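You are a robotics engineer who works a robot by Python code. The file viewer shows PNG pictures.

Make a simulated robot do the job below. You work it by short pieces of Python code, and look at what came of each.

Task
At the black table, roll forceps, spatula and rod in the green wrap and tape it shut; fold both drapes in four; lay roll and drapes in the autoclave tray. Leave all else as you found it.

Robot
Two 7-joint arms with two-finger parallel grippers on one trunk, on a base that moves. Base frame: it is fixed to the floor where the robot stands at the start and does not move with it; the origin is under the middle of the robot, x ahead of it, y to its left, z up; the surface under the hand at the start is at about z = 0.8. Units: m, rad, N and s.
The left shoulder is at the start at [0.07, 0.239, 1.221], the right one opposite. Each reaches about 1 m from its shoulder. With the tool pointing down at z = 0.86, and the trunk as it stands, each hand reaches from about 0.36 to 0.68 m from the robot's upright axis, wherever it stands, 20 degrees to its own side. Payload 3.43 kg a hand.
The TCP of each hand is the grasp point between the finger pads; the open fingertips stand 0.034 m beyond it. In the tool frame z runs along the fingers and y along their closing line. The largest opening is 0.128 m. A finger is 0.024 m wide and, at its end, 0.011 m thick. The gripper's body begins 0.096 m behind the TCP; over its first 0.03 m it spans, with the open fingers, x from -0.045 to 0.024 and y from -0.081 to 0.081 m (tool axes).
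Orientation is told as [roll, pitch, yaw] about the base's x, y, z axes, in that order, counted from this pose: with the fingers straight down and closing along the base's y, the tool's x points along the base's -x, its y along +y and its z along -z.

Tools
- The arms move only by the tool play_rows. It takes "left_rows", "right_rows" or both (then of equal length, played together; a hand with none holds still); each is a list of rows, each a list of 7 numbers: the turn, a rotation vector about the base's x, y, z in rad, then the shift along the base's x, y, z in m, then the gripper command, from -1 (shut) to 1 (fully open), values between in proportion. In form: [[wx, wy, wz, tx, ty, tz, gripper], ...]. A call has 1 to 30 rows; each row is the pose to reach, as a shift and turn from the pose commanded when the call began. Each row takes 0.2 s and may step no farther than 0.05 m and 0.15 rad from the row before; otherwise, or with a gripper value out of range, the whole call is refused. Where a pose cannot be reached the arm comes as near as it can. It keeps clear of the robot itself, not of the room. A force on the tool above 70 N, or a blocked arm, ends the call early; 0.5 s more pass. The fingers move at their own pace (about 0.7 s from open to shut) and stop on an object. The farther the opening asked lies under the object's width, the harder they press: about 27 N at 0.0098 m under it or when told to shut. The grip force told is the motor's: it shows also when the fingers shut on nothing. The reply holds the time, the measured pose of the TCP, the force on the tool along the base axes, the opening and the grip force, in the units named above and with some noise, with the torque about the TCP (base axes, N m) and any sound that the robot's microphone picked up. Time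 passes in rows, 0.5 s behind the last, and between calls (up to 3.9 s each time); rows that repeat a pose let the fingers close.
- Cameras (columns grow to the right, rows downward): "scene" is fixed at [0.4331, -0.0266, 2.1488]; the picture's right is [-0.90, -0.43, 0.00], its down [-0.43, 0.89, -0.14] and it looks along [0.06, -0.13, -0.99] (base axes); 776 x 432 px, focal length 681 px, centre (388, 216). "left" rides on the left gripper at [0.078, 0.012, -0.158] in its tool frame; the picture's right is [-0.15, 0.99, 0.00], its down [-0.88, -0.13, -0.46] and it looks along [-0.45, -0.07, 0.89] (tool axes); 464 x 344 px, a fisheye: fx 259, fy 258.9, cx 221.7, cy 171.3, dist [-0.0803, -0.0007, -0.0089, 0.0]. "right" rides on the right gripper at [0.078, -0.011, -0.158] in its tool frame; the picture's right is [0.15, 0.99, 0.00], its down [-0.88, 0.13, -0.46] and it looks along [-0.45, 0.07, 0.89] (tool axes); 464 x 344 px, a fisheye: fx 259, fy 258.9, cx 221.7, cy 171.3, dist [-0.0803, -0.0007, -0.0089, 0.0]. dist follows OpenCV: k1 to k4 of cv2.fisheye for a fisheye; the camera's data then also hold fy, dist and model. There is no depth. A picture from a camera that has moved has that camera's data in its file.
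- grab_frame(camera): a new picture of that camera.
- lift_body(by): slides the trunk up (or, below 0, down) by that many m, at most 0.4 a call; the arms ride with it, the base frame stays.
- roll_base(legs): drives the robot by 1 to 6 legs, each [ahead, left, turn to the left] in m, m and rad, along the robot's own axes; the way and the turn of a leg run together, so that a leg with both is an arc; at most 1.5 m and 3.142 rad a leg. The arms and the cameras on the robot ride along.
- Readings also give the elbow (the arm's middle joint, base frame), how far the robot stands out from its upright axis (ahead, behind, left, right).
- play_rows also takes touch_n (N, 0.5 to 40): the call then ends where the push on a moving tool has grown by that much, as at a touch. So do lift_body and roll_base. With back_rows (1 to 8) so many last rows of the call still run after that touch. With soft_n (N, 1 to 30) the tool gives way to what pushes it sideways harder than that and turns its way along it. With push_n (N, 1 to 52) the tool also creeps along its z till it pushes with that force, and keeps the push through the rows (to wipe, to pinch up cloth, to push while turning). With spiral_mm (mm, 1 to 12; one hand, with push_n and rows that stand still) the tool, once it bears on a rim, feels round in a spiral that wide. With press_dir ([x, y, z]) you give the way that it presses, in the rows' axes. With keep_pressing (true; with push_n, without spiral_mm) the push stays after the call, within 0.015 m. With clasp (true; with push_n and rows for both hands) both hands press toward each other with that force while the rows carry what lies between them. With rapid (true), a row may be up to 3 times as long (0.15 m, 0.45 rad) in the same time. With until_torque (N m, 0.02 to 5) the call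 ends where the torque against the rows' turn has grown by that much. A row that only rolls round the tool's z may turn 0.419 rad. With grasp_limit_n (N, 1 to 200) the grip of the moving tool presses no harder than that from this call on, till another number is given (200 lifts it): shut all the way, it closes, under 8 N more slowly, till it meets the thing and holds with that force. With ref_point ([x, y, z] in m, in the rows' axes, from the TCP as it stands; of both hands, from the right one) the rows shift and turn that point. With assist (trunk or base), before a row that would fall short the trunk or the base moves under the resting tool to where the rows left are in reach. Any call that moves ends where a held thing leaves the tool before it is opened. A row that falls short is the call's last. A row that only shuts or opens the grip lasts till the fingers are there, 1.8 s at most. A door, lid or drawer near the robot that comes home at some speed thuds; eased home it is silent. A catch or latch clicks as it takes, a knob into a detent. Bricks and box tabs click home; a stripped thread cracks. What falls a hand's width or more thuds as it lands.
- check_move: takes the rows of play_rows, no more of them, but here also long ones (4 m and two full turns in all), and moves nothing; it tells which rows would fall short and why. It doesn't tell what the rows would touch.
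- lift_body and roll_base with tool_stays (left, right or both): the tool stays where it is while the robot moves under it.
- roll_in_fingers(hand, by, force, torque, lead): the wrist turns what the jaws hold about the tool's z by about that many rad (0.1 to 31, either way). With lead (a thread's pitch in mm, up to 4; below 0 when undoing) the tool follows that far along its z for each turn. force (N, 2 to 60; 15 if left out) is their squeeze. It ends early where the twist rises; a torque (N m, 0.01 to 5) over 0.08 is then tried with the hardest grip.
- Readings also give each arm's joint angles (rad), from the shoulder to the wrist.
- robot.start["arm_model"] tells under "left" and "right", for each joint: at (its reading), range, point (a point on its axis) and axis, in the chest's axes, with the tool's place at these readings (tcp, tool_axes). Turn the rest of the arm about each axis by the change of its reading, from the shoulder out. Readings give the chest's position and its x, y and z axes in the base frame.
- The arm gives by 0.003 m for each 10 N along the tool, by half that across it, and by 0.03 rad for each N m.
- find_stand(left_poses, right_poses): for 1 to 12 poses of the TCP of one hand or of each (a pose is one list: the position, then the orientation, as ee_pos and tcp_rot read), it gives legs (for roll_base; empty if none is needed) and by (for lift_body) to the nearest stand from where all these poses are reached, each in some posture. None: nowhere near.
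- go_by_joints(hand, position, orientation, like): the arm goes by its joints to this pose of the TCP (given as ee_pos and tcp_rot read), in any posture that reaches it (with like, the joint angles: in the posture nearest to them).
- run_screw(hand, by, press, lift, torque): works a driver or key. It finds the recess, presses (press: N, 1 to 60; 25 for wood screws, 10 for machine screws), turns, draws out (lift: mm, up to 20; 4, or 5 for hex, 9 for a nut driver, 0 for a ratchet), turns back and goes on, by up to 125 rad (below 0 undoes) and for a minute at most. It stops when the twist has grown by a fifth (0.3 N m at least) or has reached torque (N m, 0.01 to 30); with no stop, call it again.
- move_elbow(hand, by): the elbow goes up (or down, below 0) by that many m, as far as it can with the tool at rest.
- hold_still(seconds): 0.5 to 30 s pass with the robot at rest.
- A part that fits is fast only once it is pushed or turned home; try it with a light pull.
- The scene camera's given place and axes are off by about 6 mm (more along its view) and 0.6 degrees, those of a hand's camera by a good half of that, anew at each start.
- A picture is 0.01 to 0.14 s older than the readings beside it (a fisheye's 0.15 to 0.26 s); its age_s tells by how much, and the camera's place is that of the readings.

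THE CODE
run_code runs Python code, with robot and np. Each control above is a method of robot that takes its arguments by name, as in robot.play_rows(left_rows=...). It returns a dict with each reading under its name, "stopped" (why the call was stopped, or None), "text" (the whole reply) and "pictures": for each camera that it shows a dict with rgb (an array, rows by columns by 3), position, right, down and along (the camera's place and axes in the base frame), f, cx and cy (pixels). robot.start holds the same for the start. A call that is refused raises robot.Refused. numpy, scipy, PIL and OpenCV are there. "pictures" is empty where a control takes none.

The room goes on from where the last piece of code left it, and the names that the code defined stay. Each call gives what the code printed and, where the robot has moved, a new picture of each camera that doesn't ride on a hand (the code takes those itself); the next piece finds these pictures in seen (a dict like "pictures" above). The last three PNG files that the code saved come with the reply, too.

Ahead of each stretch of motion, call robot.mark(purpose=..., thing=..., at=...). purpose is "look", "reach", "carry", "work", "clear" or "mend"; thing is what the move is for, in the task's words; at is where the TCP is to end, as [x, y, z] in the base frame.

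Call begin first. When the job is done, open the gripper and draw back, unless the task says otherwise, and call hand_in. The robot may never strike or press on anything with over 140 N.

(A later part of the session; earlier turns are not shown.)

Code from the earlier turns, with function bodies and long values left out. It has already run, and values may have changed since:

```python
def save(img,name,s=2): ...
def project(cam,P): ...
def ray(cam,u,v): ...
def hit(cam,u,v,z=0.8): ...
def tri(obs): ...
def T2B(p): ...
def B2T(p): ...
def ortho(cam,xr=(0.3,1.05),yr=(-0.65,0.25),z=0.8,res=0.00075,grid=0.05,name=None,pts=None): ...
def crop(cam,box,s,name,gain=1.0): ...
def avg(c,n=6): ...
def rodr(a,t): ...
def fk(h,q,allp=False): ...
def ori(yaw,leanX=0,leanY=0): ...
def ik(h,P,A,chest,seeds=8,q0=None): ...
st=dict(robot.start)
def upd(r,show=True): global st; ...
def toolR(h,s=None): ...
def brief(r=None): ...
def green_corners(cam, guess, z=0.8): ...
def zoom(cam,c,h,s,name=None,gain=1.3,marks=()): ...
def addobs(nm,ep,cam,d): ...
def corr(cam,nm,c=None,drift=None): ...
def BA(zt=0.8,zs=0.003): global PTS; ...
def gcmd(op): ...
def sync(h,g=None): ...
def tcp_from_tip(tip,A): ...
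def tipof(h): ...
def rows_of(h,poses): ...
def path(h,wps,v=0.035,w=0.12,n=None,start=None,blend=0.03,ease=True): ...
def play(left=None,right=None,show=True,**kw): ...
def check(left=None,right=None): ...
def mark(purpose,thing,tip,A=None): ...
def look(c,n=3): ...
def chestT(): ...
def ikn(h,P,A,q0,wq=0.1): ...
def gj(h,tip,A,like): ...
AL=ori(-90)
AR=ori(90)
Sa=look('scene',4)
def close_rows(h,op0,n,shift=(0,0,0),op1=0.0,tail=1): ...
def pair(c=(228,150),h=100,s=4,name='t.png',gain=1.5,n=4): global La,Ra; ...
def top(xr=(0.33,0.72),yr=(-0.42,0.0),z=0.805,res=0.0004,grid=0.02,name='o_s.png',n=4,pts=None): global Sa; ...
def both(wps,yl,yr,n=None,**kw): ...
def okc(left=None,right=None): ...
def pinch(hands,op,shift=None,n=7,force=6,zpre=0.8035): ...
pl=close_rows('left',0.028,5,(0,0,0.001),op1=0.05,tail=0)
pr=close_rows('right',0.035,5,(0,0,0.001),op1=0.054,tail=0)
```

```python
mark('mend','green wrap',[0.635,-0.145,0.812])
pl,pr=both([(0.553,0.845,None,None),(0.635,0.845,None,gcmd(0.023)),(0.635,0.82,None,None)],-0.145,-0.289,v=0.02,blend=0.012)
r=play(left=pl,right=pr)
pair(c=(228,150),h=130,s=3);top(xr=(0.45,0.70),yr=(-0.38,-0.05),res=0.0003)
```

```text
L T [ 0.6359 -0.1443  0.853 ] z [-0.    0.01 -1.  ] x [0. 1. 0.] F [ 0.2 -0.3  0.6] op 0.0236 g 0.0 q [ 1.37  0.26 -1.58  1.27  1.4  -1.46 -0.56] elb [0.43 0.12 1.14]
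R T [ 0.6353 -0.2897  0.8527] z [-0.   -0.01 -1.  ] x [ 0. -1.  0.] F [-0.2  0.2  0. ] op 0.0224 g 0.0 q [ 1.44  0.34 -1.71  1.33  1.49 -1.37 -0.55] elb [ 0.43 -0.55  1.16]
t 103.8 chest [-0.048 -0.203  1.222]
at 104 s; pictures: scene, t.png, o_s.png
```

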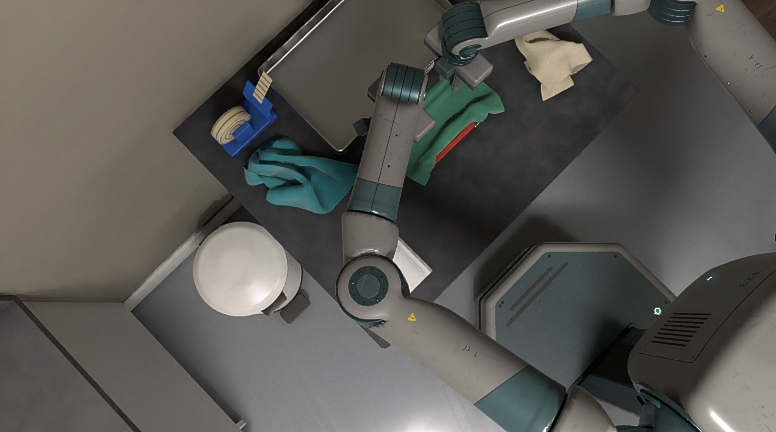

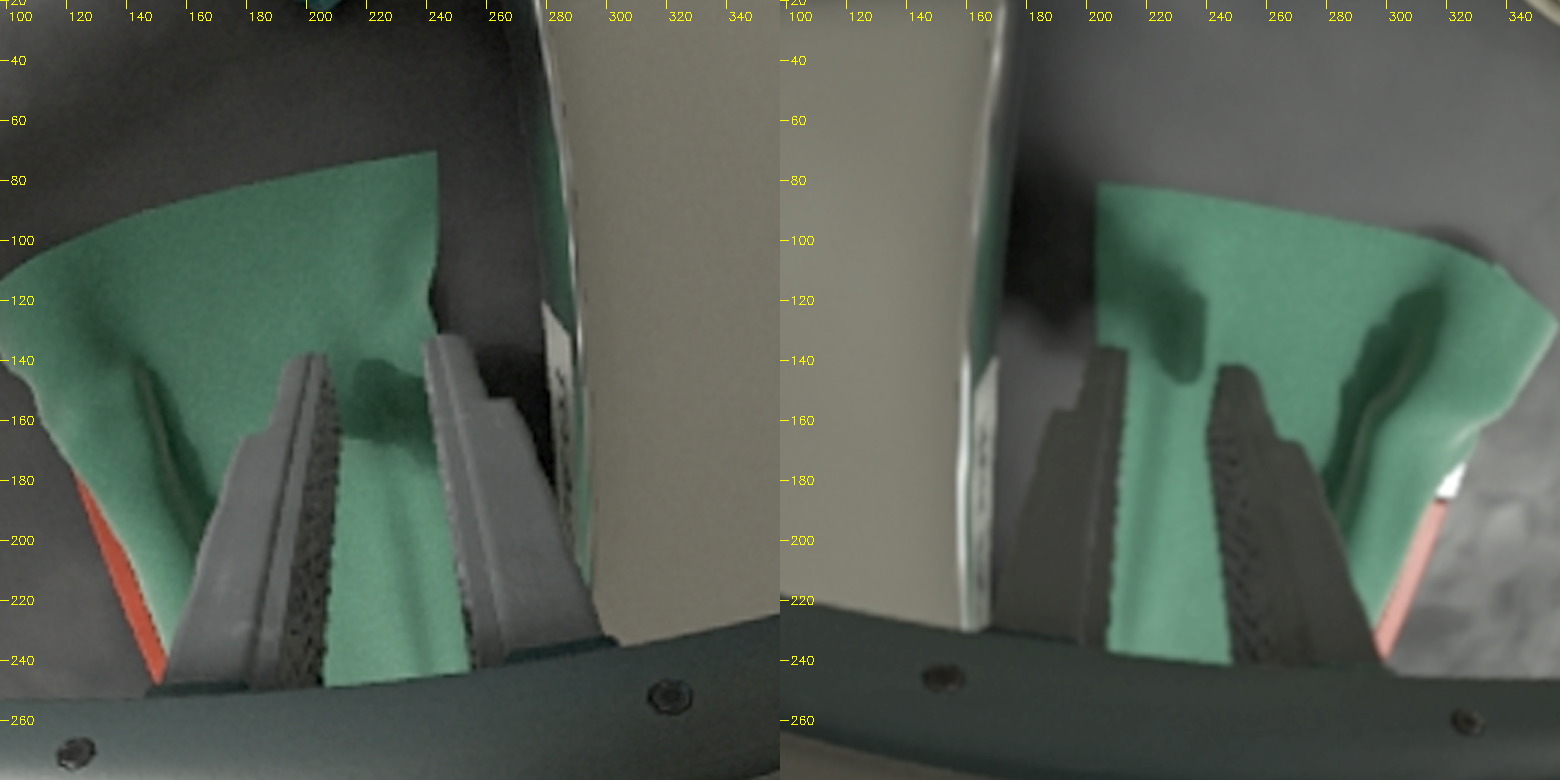

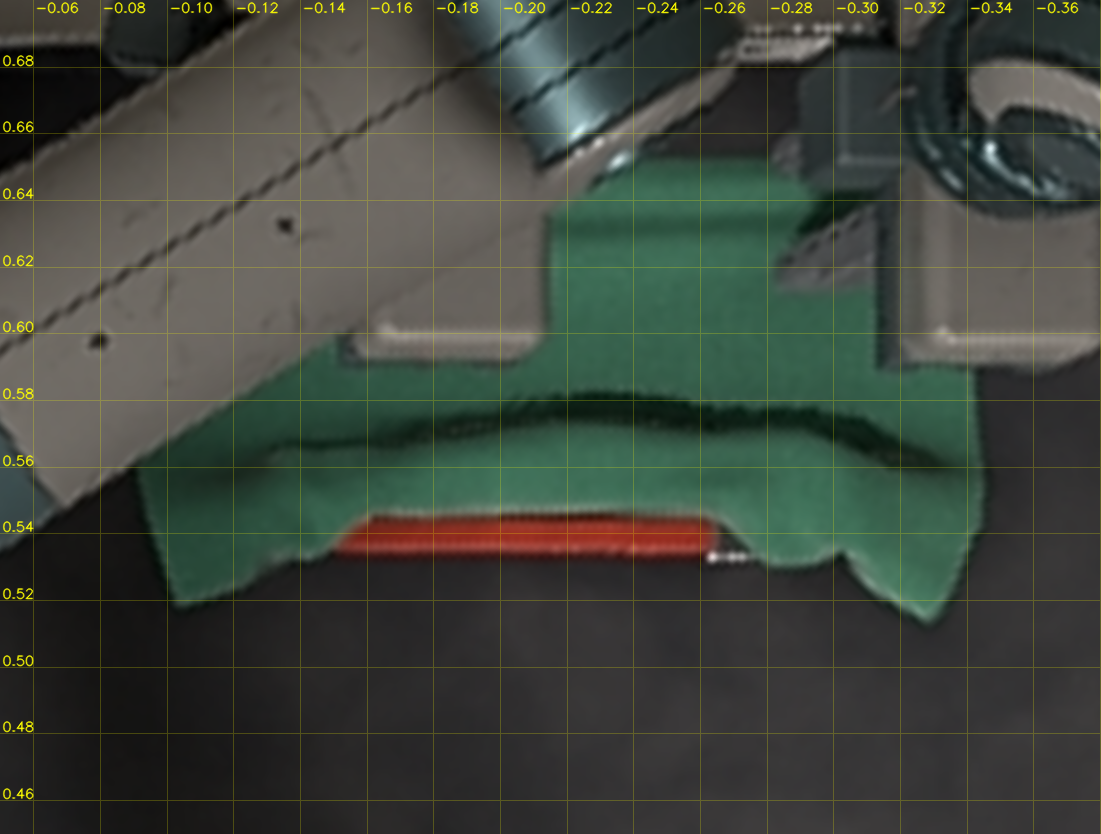

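```python
mark('mend','green wrap',[0.633,-0.145,0.801])
pl=path('left',[([0.6325,-0.146,0.808],AL,None)],n=3,blend=0,ease=False);pr=path('right',[([0.636,-0.289,0.808],AR,None)],n=3,blend=0,ease=False)
r=play(left=pl,right=pr,show=False)
r=pinch(['left','right'],0.023,dict(left=(-0.005,0,0),right=(-0.005,0,0)),force=5)
if min(st['left_opening'],st['right_opening'])>0.0008:
    mark('mend','green wrap',[0.50,-0.146,0.87])
    pl,pr=both([(0.615,0.84,None,None),(0.57,0.872,None,None),(0.52,0.875,None,None),(0.49,0.862,None,None)],-0.1475,-0.2875,v=0.018,blend=0.015)
    r=play(left=pl,right=pr)
pair(c=(228,150),h=130,s=3);top(xr=(0.45,0.70),yr=(-0.38,-0.05),res=0.0003)
```

```text
pressed {'left': (array([ 0.6332, -0.1456,  0.801 ]), [0.4, 0.8, 7.2]), 'right': (array([ 0.6363, -0.2891,  0.8012]), [-0.8, -0.4, 7.2])}
L T [ 0.6285 -0.1464  0.8351] z [ 0.  0. -1.] x [0.01 1.   0.  ] F [ 1.  -0.8  6.3] op 0.0019 g 27.3 q [ 1.35  0.26 -1.61  1.29  1.39 -1.42 -0.55] elb [0.43 0.12 1.13]
R T [ 0.6323 -0.2887  0.8352] z [ 0. -0. -1.] x [-0. -1.  0.] F [1.4 0.2 5.5] op 0.0015 g 25.3 q [ 1.41  0.34 -1.72  1.33  1.47 -1.34 -0.55] elb [ 0.43 -0.55  1.15]
t 109.4 chest [-0.049 -0.203  1.222]
L T [ 0.4895 -0.1463  0.8957] z [-0.  0. -1.] x [-0.  1.  0.] F [ 0.2 -0.2  0.3] op 0.0019 g 26.9 q [ 1.4   0.41 -1.59  1.87  1.39 -1.54 -0.12] elb [0.41 0.18 1.15]
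R T [ 0.4892 -0.2889  0.8951] z [-0.  0. -1.] x [ 0.01 -1.   -0.  ] F [ 0.4  0.  -0.4] op 0.0015 g 24.5 q [ 1.49  0.5  -1.7   1.92  1.44 -1.43 -0.14] elb [ 0.41 -0.62  1.18]
t 112.4 chest [-0.049 -0.203  1.221]
at 113 s; pictures: scene, t.png, o_s.png
```

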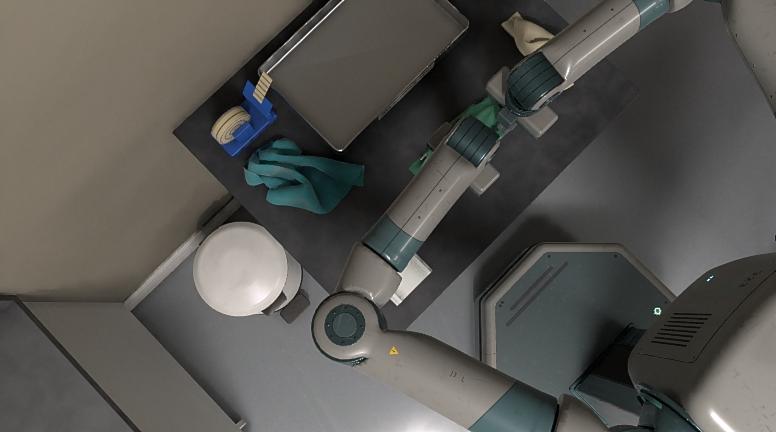

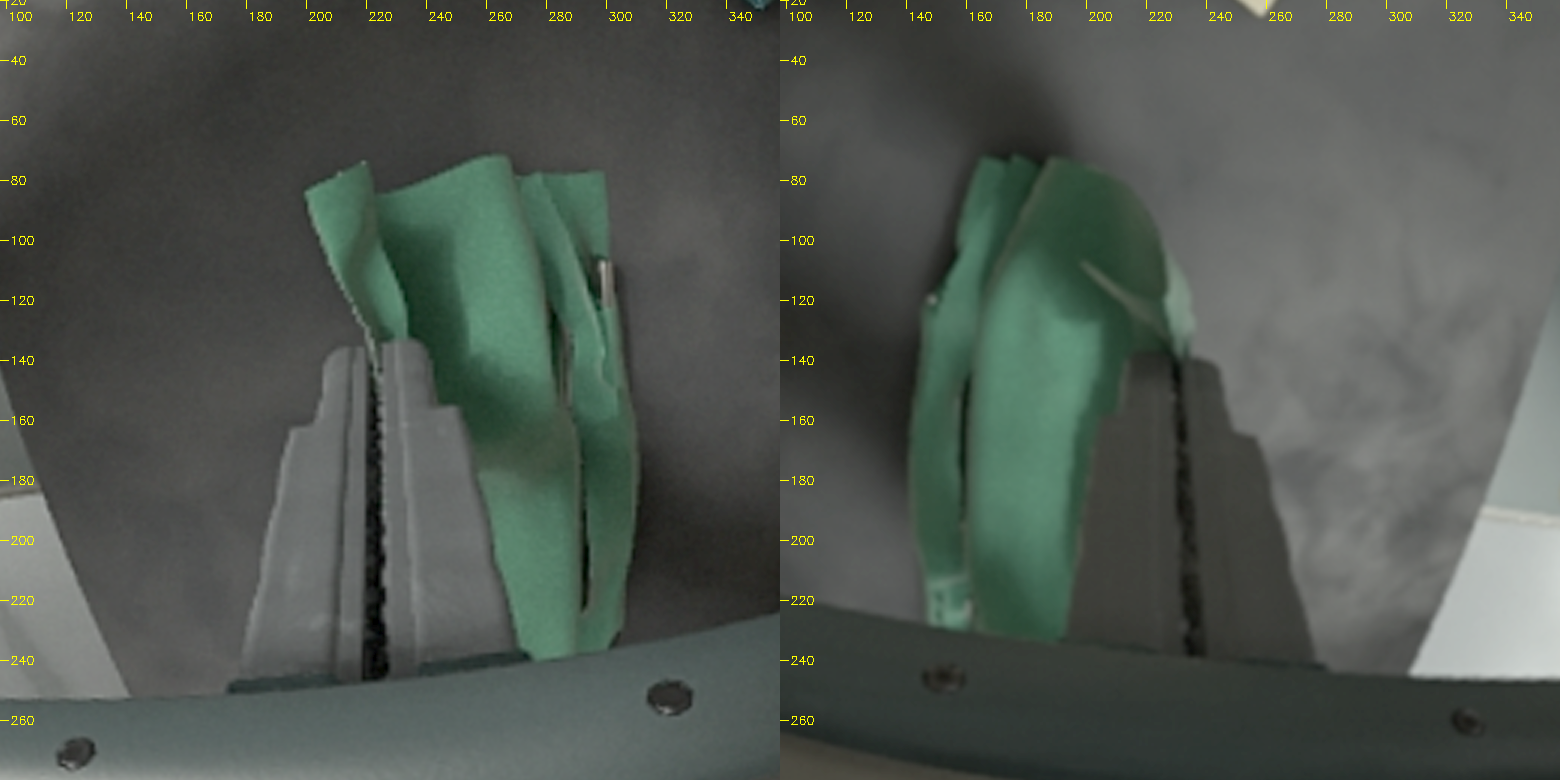

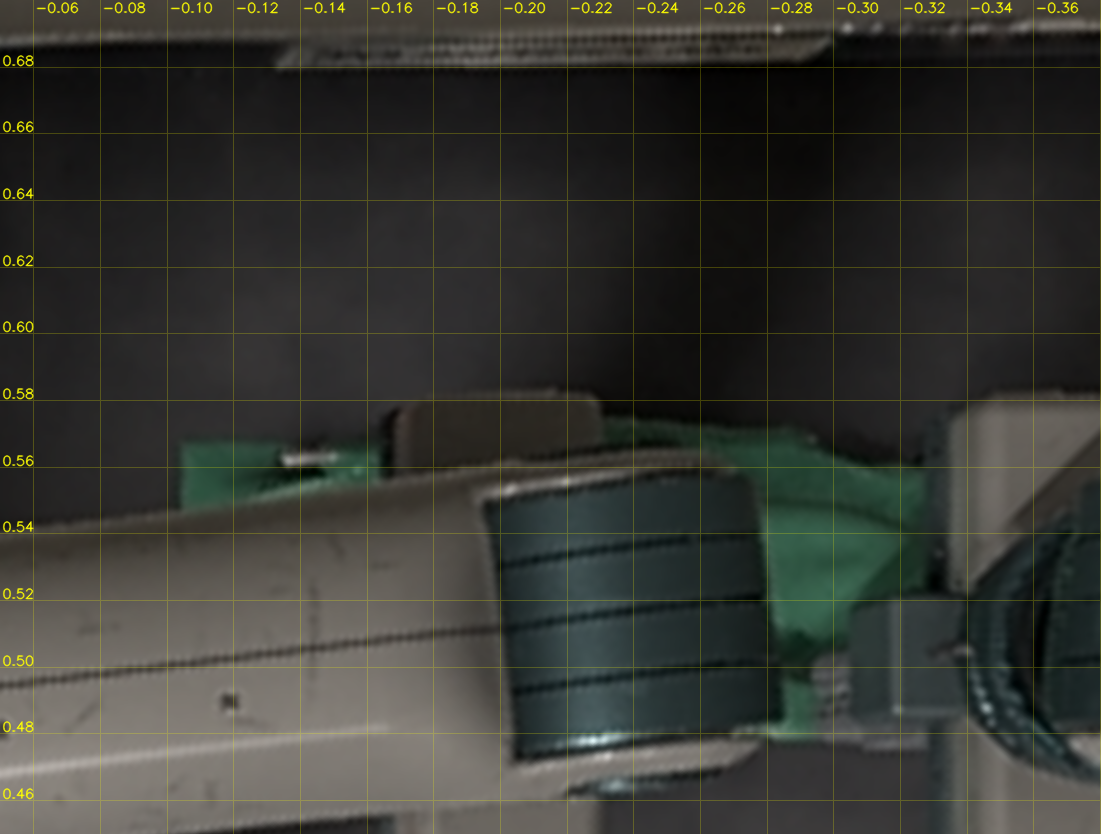

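```python
mark('mend','green wrap',[0.405,-0.146,0.81])
pl,pr=both([(0.445,0.84,None,None),(0.412,0.812,None,None)],-0.1475,-0.2875,v=0.014,blend=0.015)
r=play(left=pl,right=pr)
pair(c=(228,150),h=130,s=3);top(xr=(0.45,0.70),yr=(-0.38,-0.05),res=0.0003,n=8)
```

```text
L T [ 0.4114 -0.1467  0.8451] z [-0.  0. -1.] x [-0.  1.  0.] F [ 0.5 -0.5 -0.2] op 0.0019 g 26.6 q [ 1.31  0.43 -1.67  2.06  1.26 -1.51  0.08] elb [0.4  0.19 1.12]
R T [ 0.4107 -0.2886  0.8447] z [-0.  0. -1.] x [ 0.01 -1.   -0.  ] F [ 0.4  0.3 -0.1] op 0.0015 g 24.8 q [ 1.4   0.51 -1.78  2.12  1.29 -1.4   0.07] elb [ 0.4  -0.62  1.15]
t 115.0 chest [-0.049 -0.203  1.221]
at 115 s; pictures: scene, t.png, o_s.png
```

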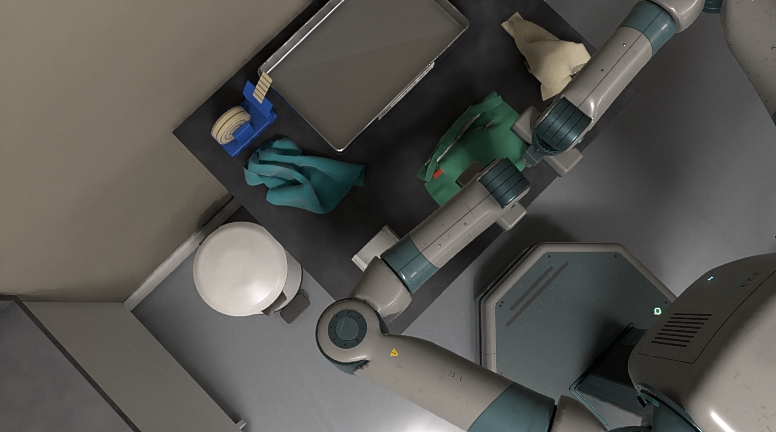

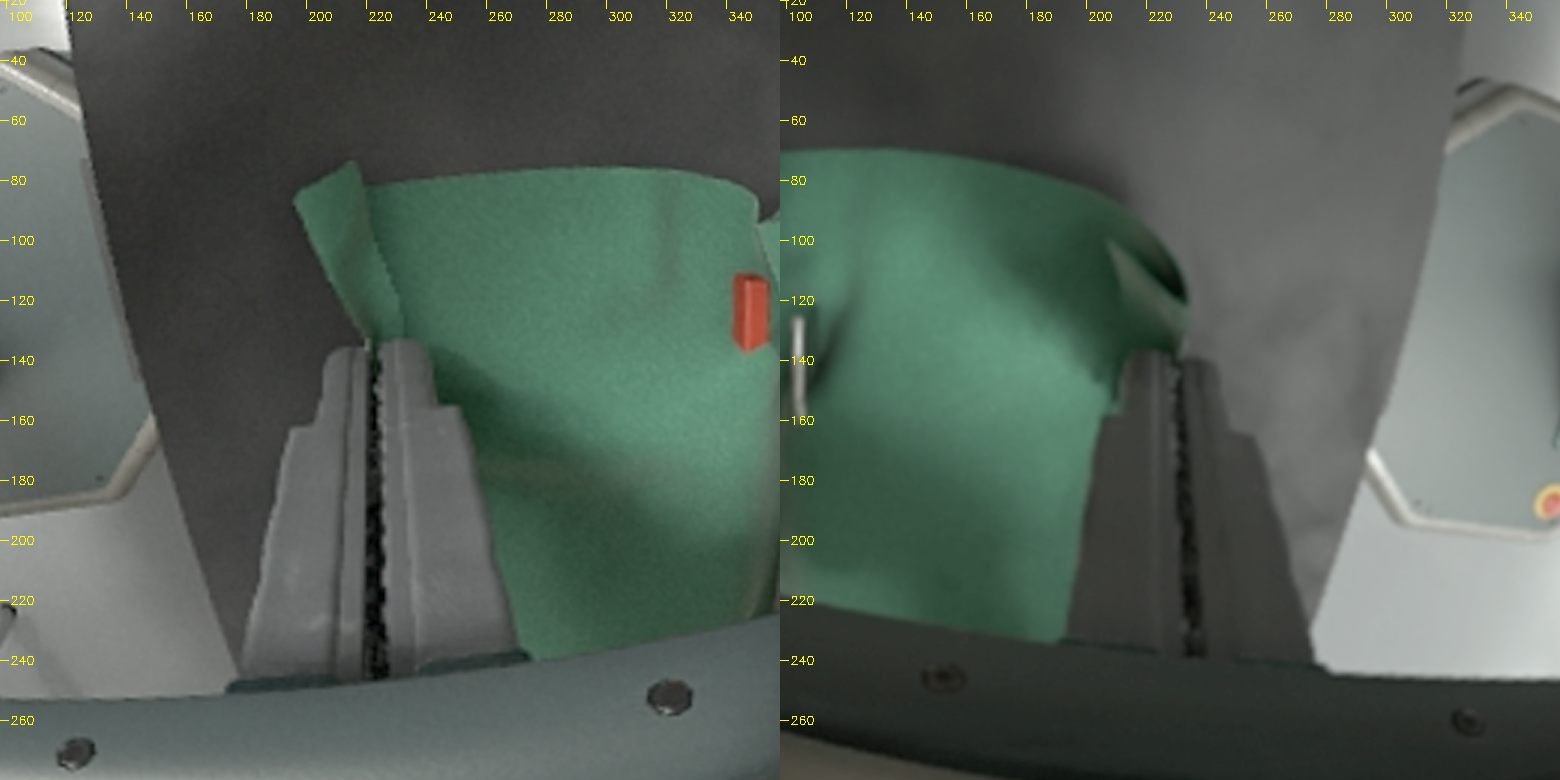

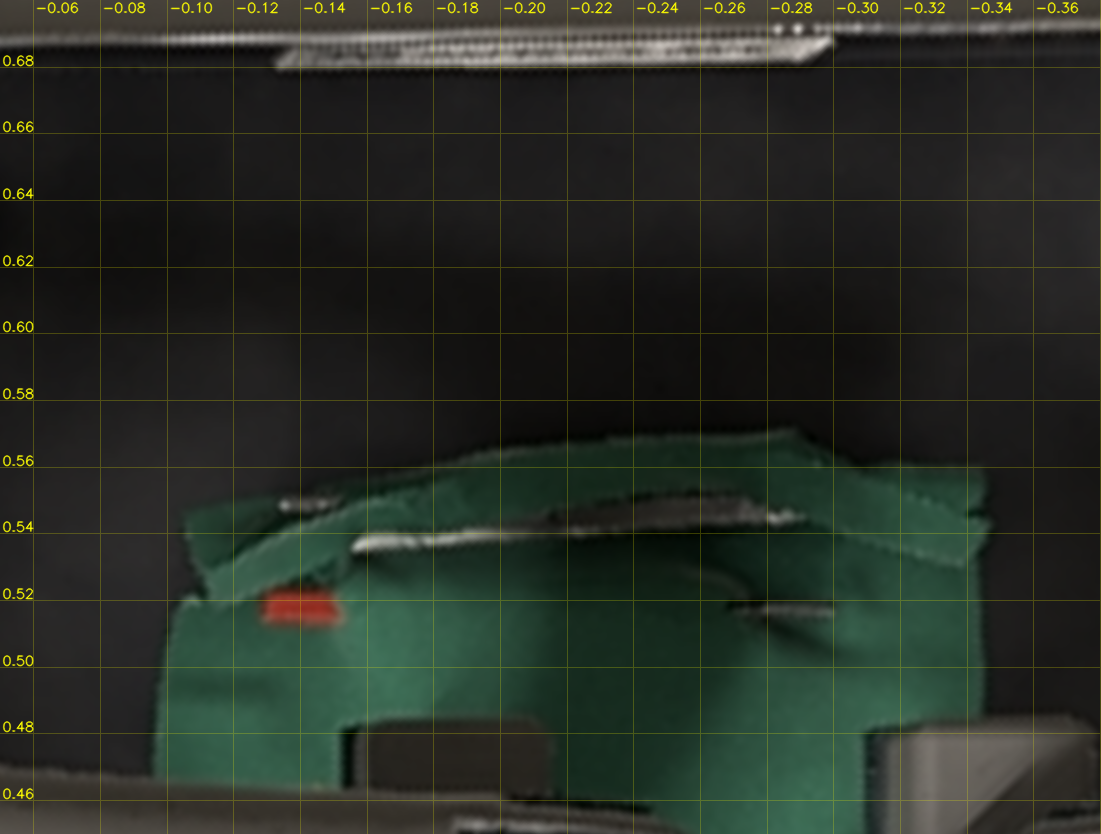

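```python
mark('mend','spatula',[0.518,-0.135,0.845])
pl=[];pr=[]
for k in range(1,4):
    op=0.008*k
    pl.append((tcp_from_tip([0.412-op/4,-0.1475,0.812],AL),AL,gcmd(op)));pr.append((tcp_from_tip([0.412-op/4,-0.2875,0.812],AR),AR,gcmd(op)))
s=lambda p:dict(p=p[-1][0],A=p[-1][1],g=p[-1][2])
a=path('left',[([0.406,-0.1475,0.85],AL,None),([0.518,-0.135,0.85],AL,gcmd(0.05))],v=0.022,blend=0.015,start=s(pl))
b=path('right',[([0.406,-0.2875,0.85],AR,None),([0.50,-0.325,0.85],AR,gcmd(0.05))],n=len(a),v=0.022,blend=0.015,start=s(pr))
r=play(left=pl+a,right=pr+b)
La=look('left',8);Ra=look('right',8)
zoom(La,(236,150),100,6,'l.png',gain=1.4);zoom(Ra,(216,150),100,6,'r.png',gain=1.4)
top(xr=(0.36,0.62),yr=(-0.38,-0.05),res=0.0003,n=6)
```

```text
L T [ 0.5178 -0.1343  0.8833] z [-0.01  0.   -1.  ] x [-0.01  1.    0.  ] F [-0.3 -0.4 -0.2] op 0.0486 g 0.1 q [ 1.39  0.42 -1.59  1.78  1.39 -1.52 -0.21] elb [0.41 0.19 1.15]
R T [ 0.499  -0.326   0.8829] z [-0. -0. -1.] x [ 0.01 -1.    0.  ] F [-0.3  0.1  0.2] op 0.0486 g 0.1 q [ 1.48  0.57 -1.73  1.91  1.43 -1.4  -0.21] elb [ 0.4  -0.64  1.18]
t 117.8 chest [-0.048 -0.203  1.221]
at 118 s; pictures: scene, l.png, r.png, o_s.png
```

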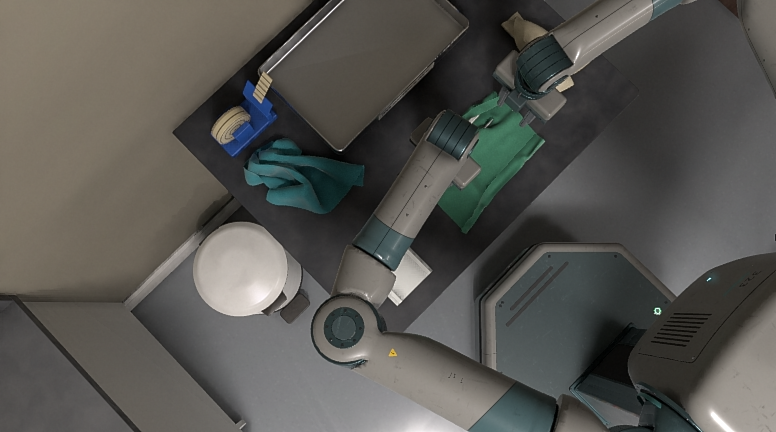

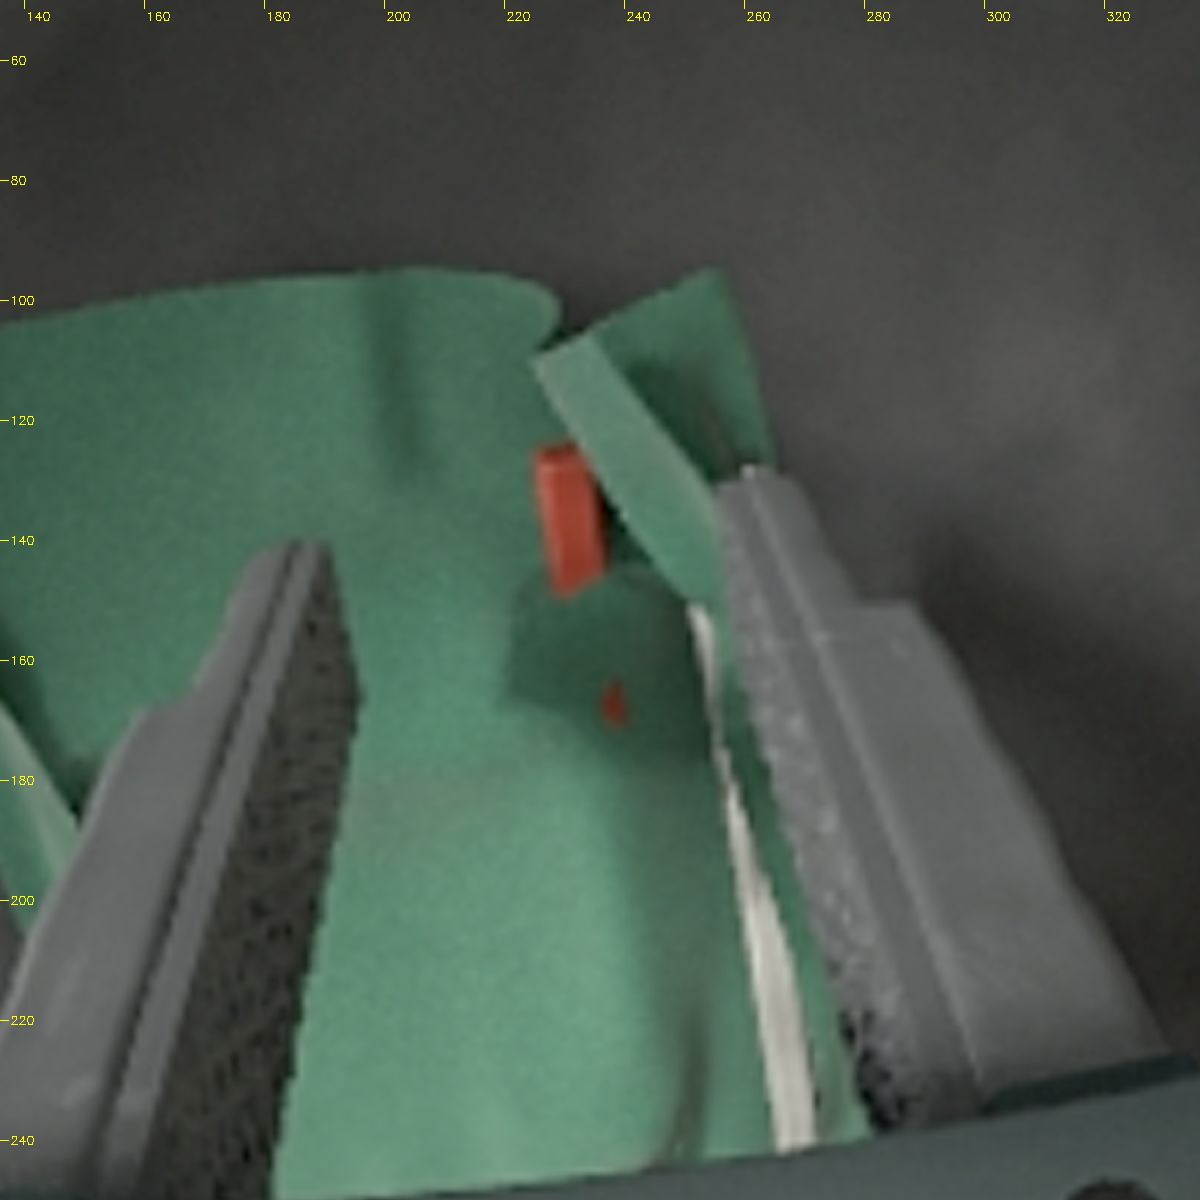

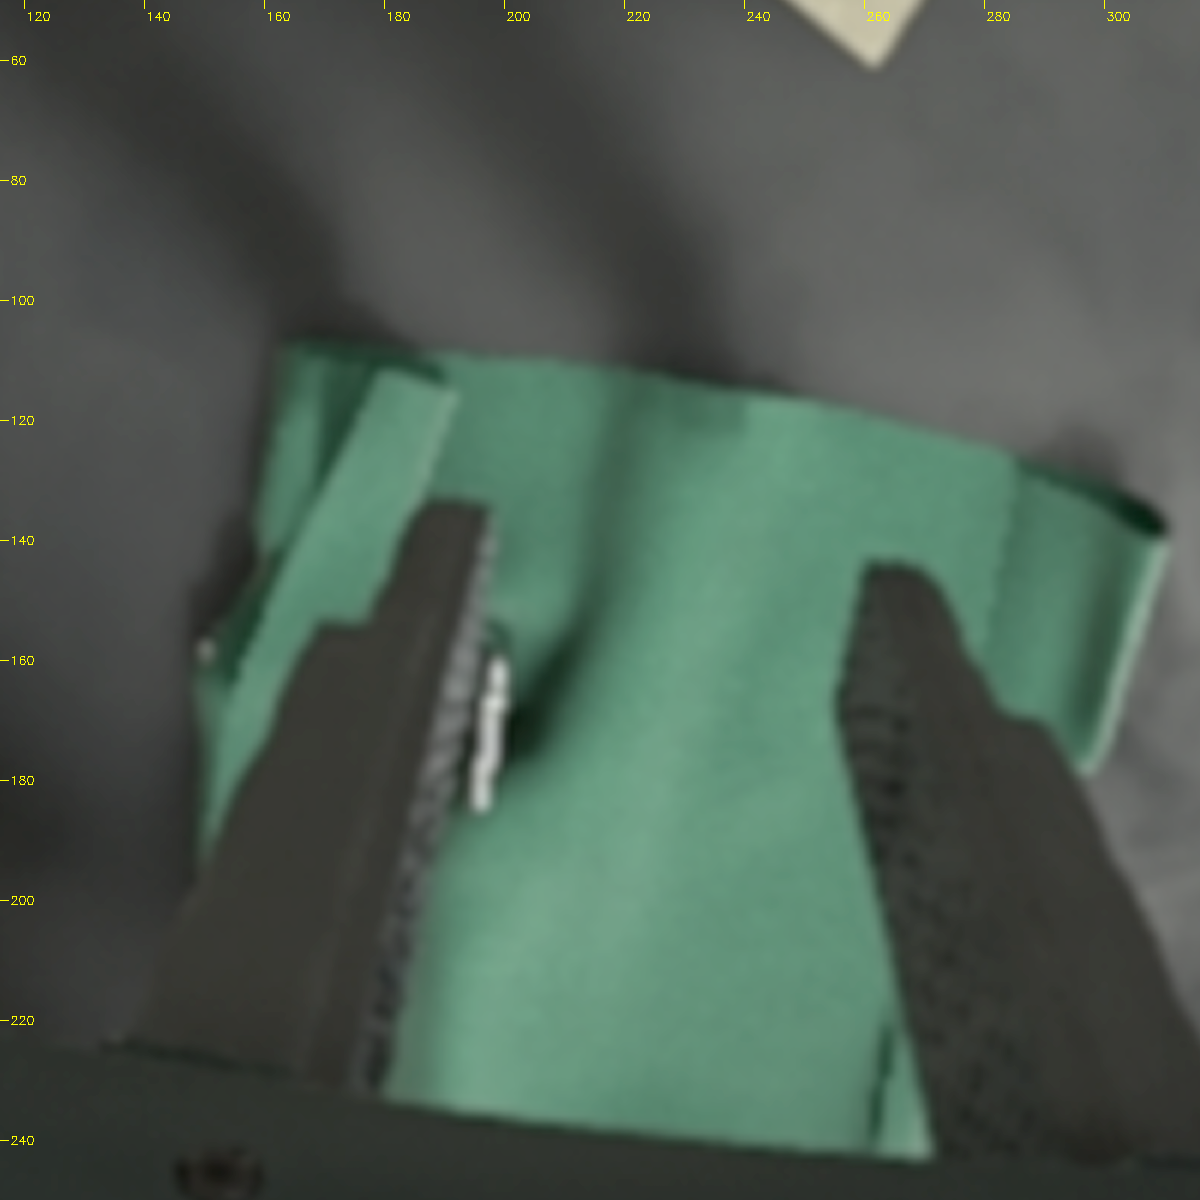

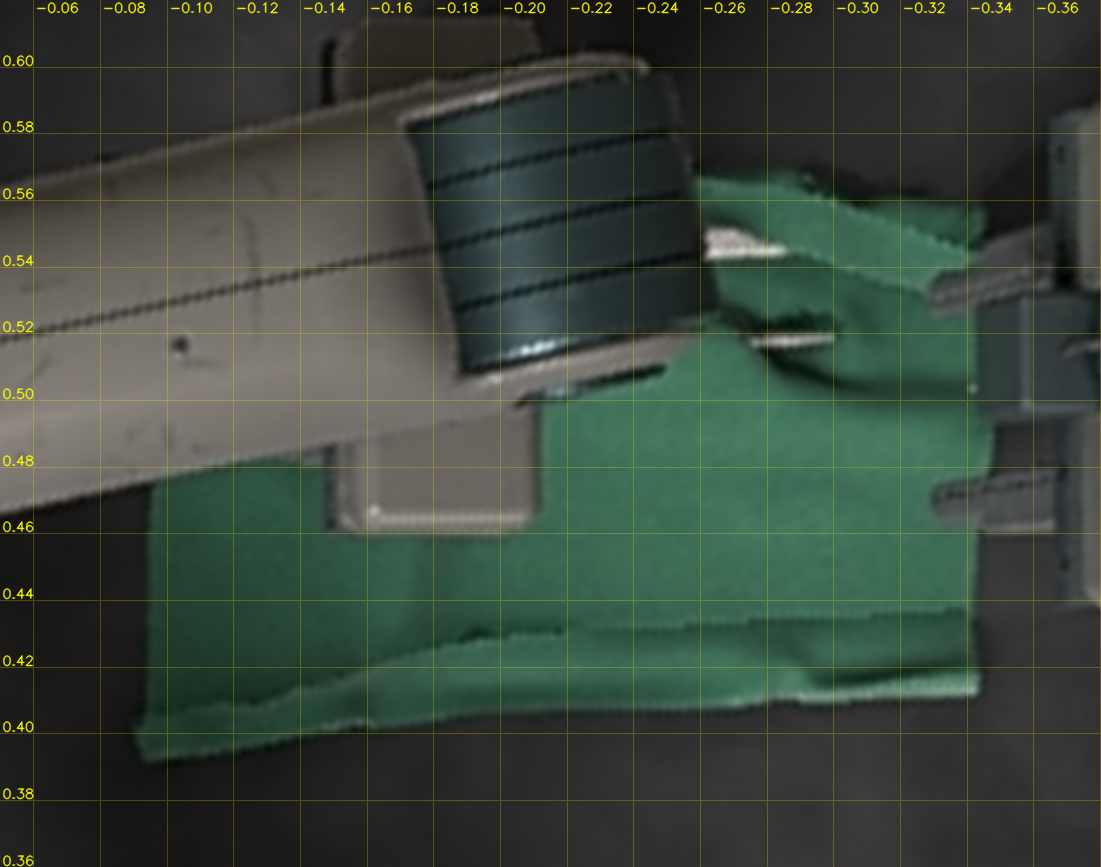

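```python
def spx(X,Y,z=0.805): return project(Sa,T2B([X,Y,z]))
for a,b in(((199,159),(0.5185,-0.3005)),((196,185),(0.518,-0.277))):
    p,e=tri([(Ra,*a),(Sa,*spx(*b))]);print(B2T(p).round(4),e,[B2T(hit(Ra,*a,z)).round(4) for z in(0.810,0.815)])
ortho(La,(0.46,0.60),(-0.24,-0.07),0.81,0.0002,grid=0.01,name='l.png');
ortho(Ra,(0.46,0.60),(-0.37,-0.20),0.813,0.0002,grid=0.01,name='r.png');
```

```text
[ 0.5196 -0.2986  0.8107] [array([1.6, 0.1]), array([-0.6, -0.5])] [array([ 0.5212, -0.2981,  0.81  ]), array([ 0.5211, -0.3004,  0.815 ])]
[ 0.5189 -0.2731  0.8179] [array([1.9, 0.1]), array([-0.7, -0.6])] [array([ 0.5209, -0.2682,  0.81  ]), array([ 0.5208, -0.2711,  0.815 ])]
at 118 s; pictures: l.png, r.png
```

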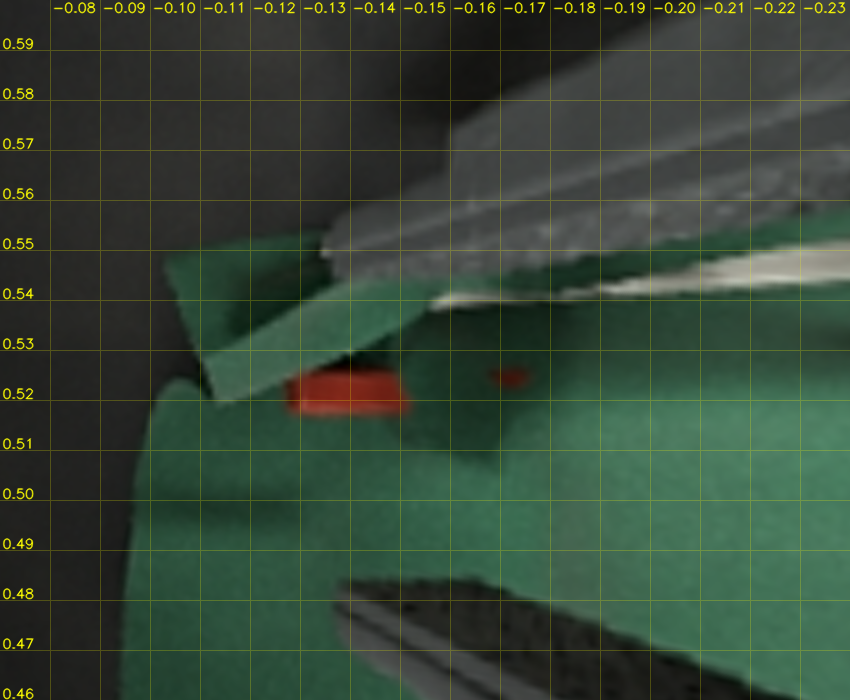

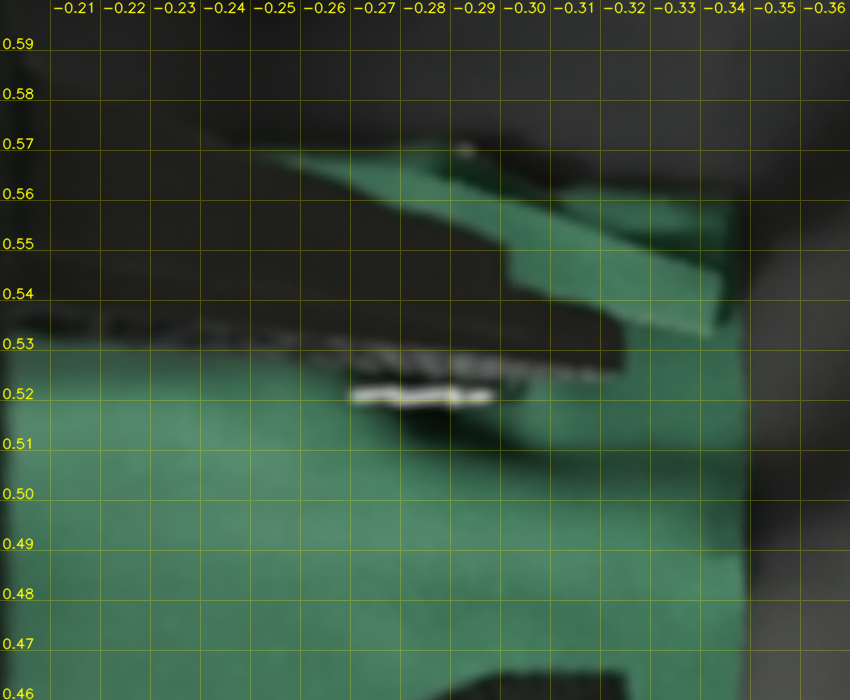

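```python
mark('mend','spatula',[0.520,-0.297,0.808])
pl=path('left',[([0.475,-0.14,0.83],AL,gcmd(0.025)),([0.475,-0.14,0.8005],AL,None)],v=0.01,blend=0.01)
pr=path('right',[([0.520,-0.297,0.835],AR,gcmd(0.013)),([0.520,-0.297,0.8085],AR,None)],n=len(pl),v=0.01,blend=0.01)
r=play(left=pl,right=pr)
r=play(right=close_rows('right',0.013,2,tail=1))
pair(c=(228,150),h=100,s=4)
```

```text
L T [ 0.4743 -0.1388  0.8351] z [-0.01  0.   -1.  ] x [-0.01  1.    0.  ] F [-0.4  0.2  4. ] op 0.0247 g 0.0 q [ 1.31  0.43 -1.65  1.87  1.29 -1.47 -0.11] elb [0.4  0.19 1.12]
R T [ 0.5188 -0.2976  0.8419] z [-0.  0. -1.] x [ 0.01 -1.   -0.  ] F [-0.1  0.1  0.1] op 0.0137 g 0.1 q [ 1.42  0.49 -1.74  1.78  1.38 -1.36 -0.24] elb [ 0.41 -0.61  1.16]
t 120.1 chest [-0.049 -0.203  1.221]
L T [ 0.4744 -0.1387  0.835 ] z [-0.  0. -1.] x [-0.01  1.    0.  ] F [-0.5  0.1  4.4] op 0.0247 g 0.0 q [ 1.31  0.43 -1.65  1.87  1.29 -1.47 -0.11] elb [0.4  0.19 1.12]
R T [ 0.5192 -0.2979  0.8409] z [-0.01  0.   -1.  ] x [ 0.01 -1.   -0.  ] F [-0.1  0.1 -0.2] op 0.0019 g 27.1 q [ 1.42  0.49 -1.74  1.78  1.38 -1.36 -0.24] elb [ 0.41 -0.61  1.16]
t 121.0 chest [-0.049 -0.203  1.221]
at 121 s; pictures: scene, t.png
```

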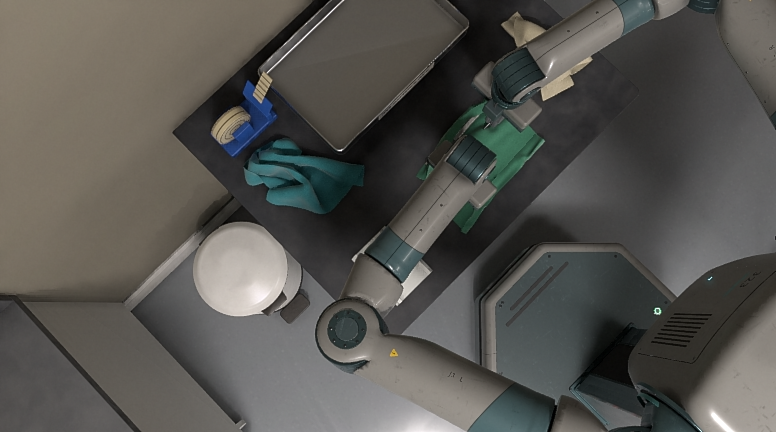

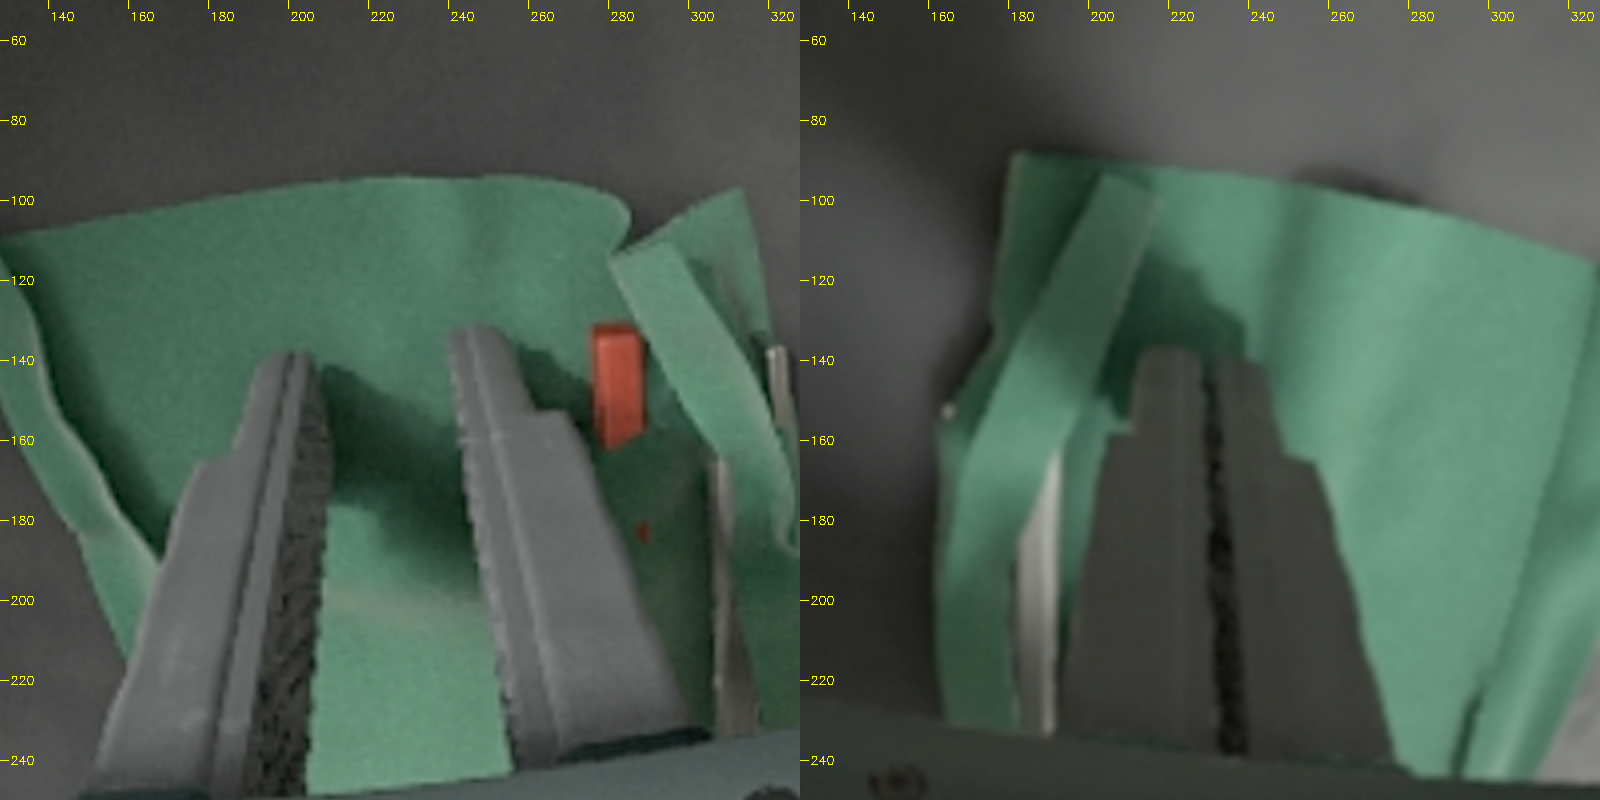

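```python
mark('mend','spatula',[0.52,-0.37,0.815])
pr=path('right',[([0.520,-0.335,0.8095],AR,None),([0.520,-0.37,0.816],AR,None)],v=0.008,blend=0.01)
r=play(right=pr,touch_n=8)
pair(c=(228,150),h=130,s=3);top(xr=(0.36,0.62),yr=(-0.45,-0.05),res=0.00035,n=4)
```

```text
L T [ 0.4747 -0.1399  0.8351] z [-0. -0. -1.] x [-0.  1. -0.] F [ 0.3 -2.   3.9] op 0.0247 g 0.0 q [ 1.31  0.43 -1.65  1.87  1.29 -1.47 -0.11] elb [0.4  0.19 1.12]
R T [ 0.5179 -0.3703  0.8481] z [-0.01  0.01 -1.  ] x [ 0.01 -1.   -0.01] F [-0.9  3.6 -0.9] op 0.0019 g 26.3 q [ 1.44  0.65 -1.75  1.84  1.4  -1.34 -0.34] elb [ 0.38 -0.67  1.17]
t 124.7 chest [-0.049 -0.203  1.222]
at 125 s; pictures: scene, t.png, o_s.png
```

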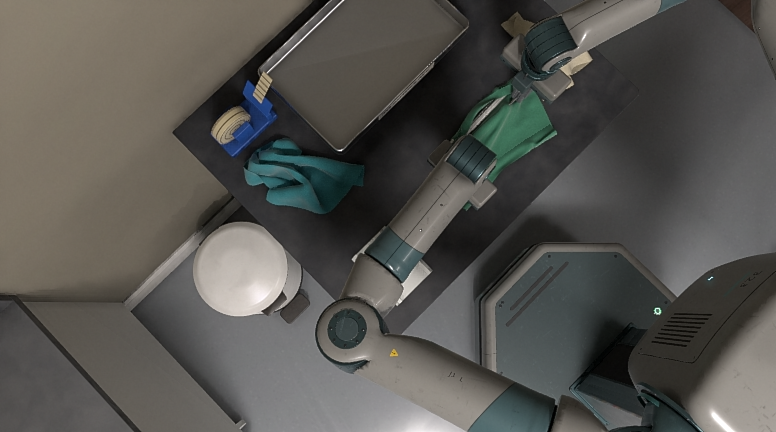

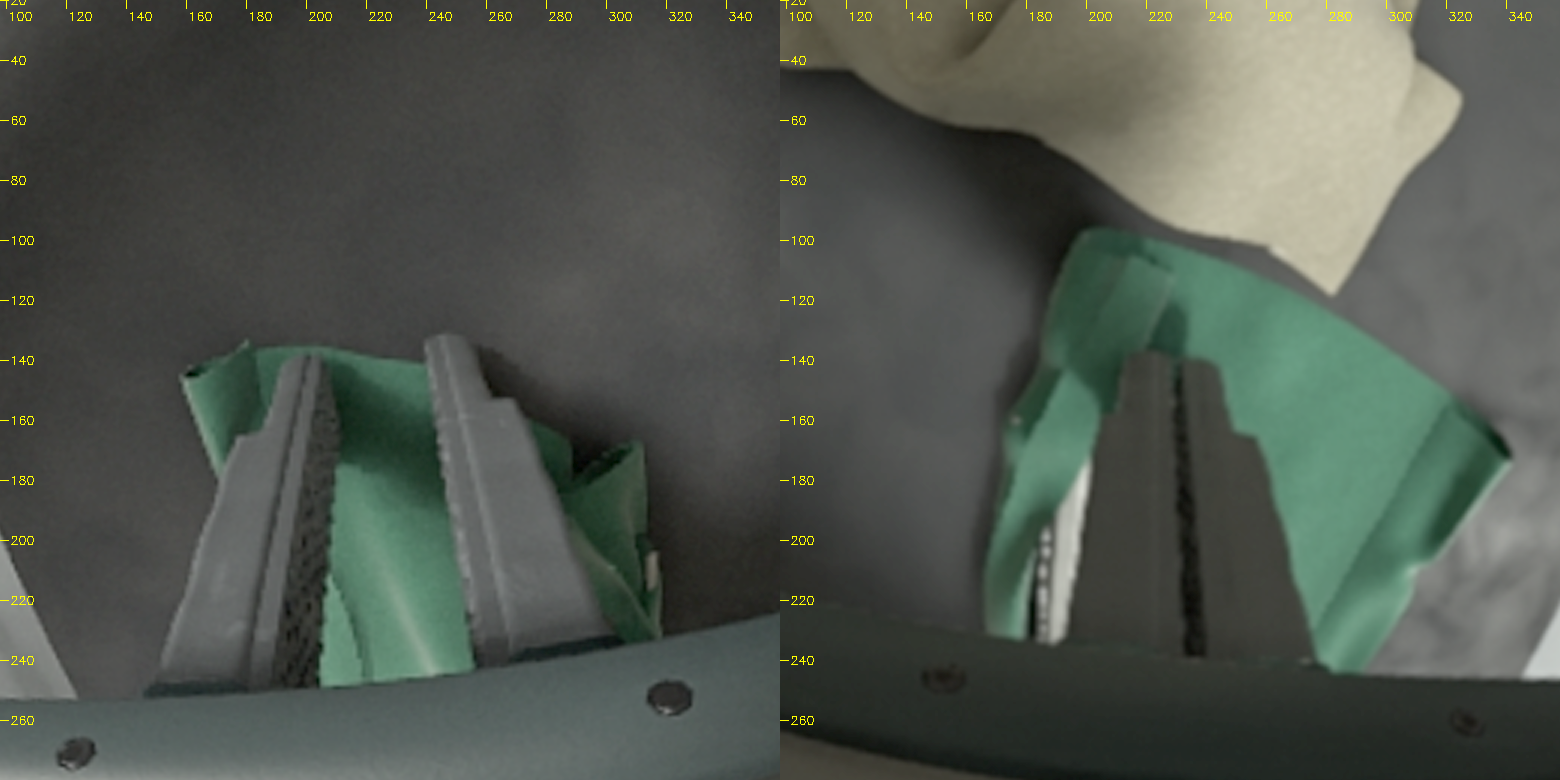

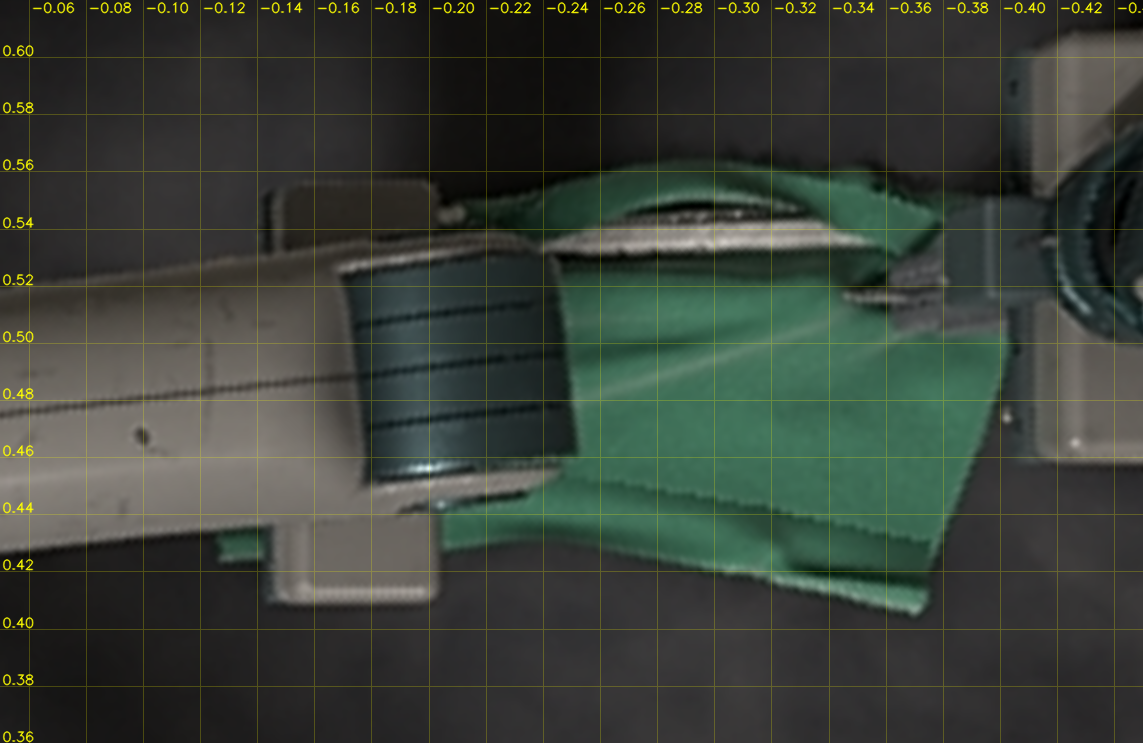

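```python
mark('mend','green wrap',[0.475,-0.14,0.801])
pr=path('right',[([0.520,-0.358,0.812],AR,None)],n=3,blend=0,ease=False)
pl=path('left',[([0.475,-0.14,0.7995],AL,None)],n=3,blend=0,ease=False)
r=play(left=pl,right=pr,show=False)
r=play(left=close_rows('left',0.025,6))
La=look('left',4);save(La['rgb'],'l.png',2.5)
```

```text
L T [ 0.4751 -0.1396  0.835 ] z [-0.  0. -1.] x [-0.01  1.    0.  ] F [-0.9 -0.3  5.5] op 0.0019 g 27.3 q [ 1.31  0.43 -1.65  1.87  1.29 -1.47 -0.11] elb [0.4  0.19 1.12]
R T [ 0.5188 -0.3593  0.8446] z [-0.01  0.   -1.  ] x [ 0.01 -1.   -0.  ] F [-0.3  0.3 -0.3] op 0.0019 g 27.1 q [ 1.43  0.62 -1.75  1.83  1.39 -1.34 -0.33] elb [ 0.38 -0.66  1.16]
t 138.4 chest [-0.049 -0.203  1.222]
at 138 s; pictures: scene, l.png
```

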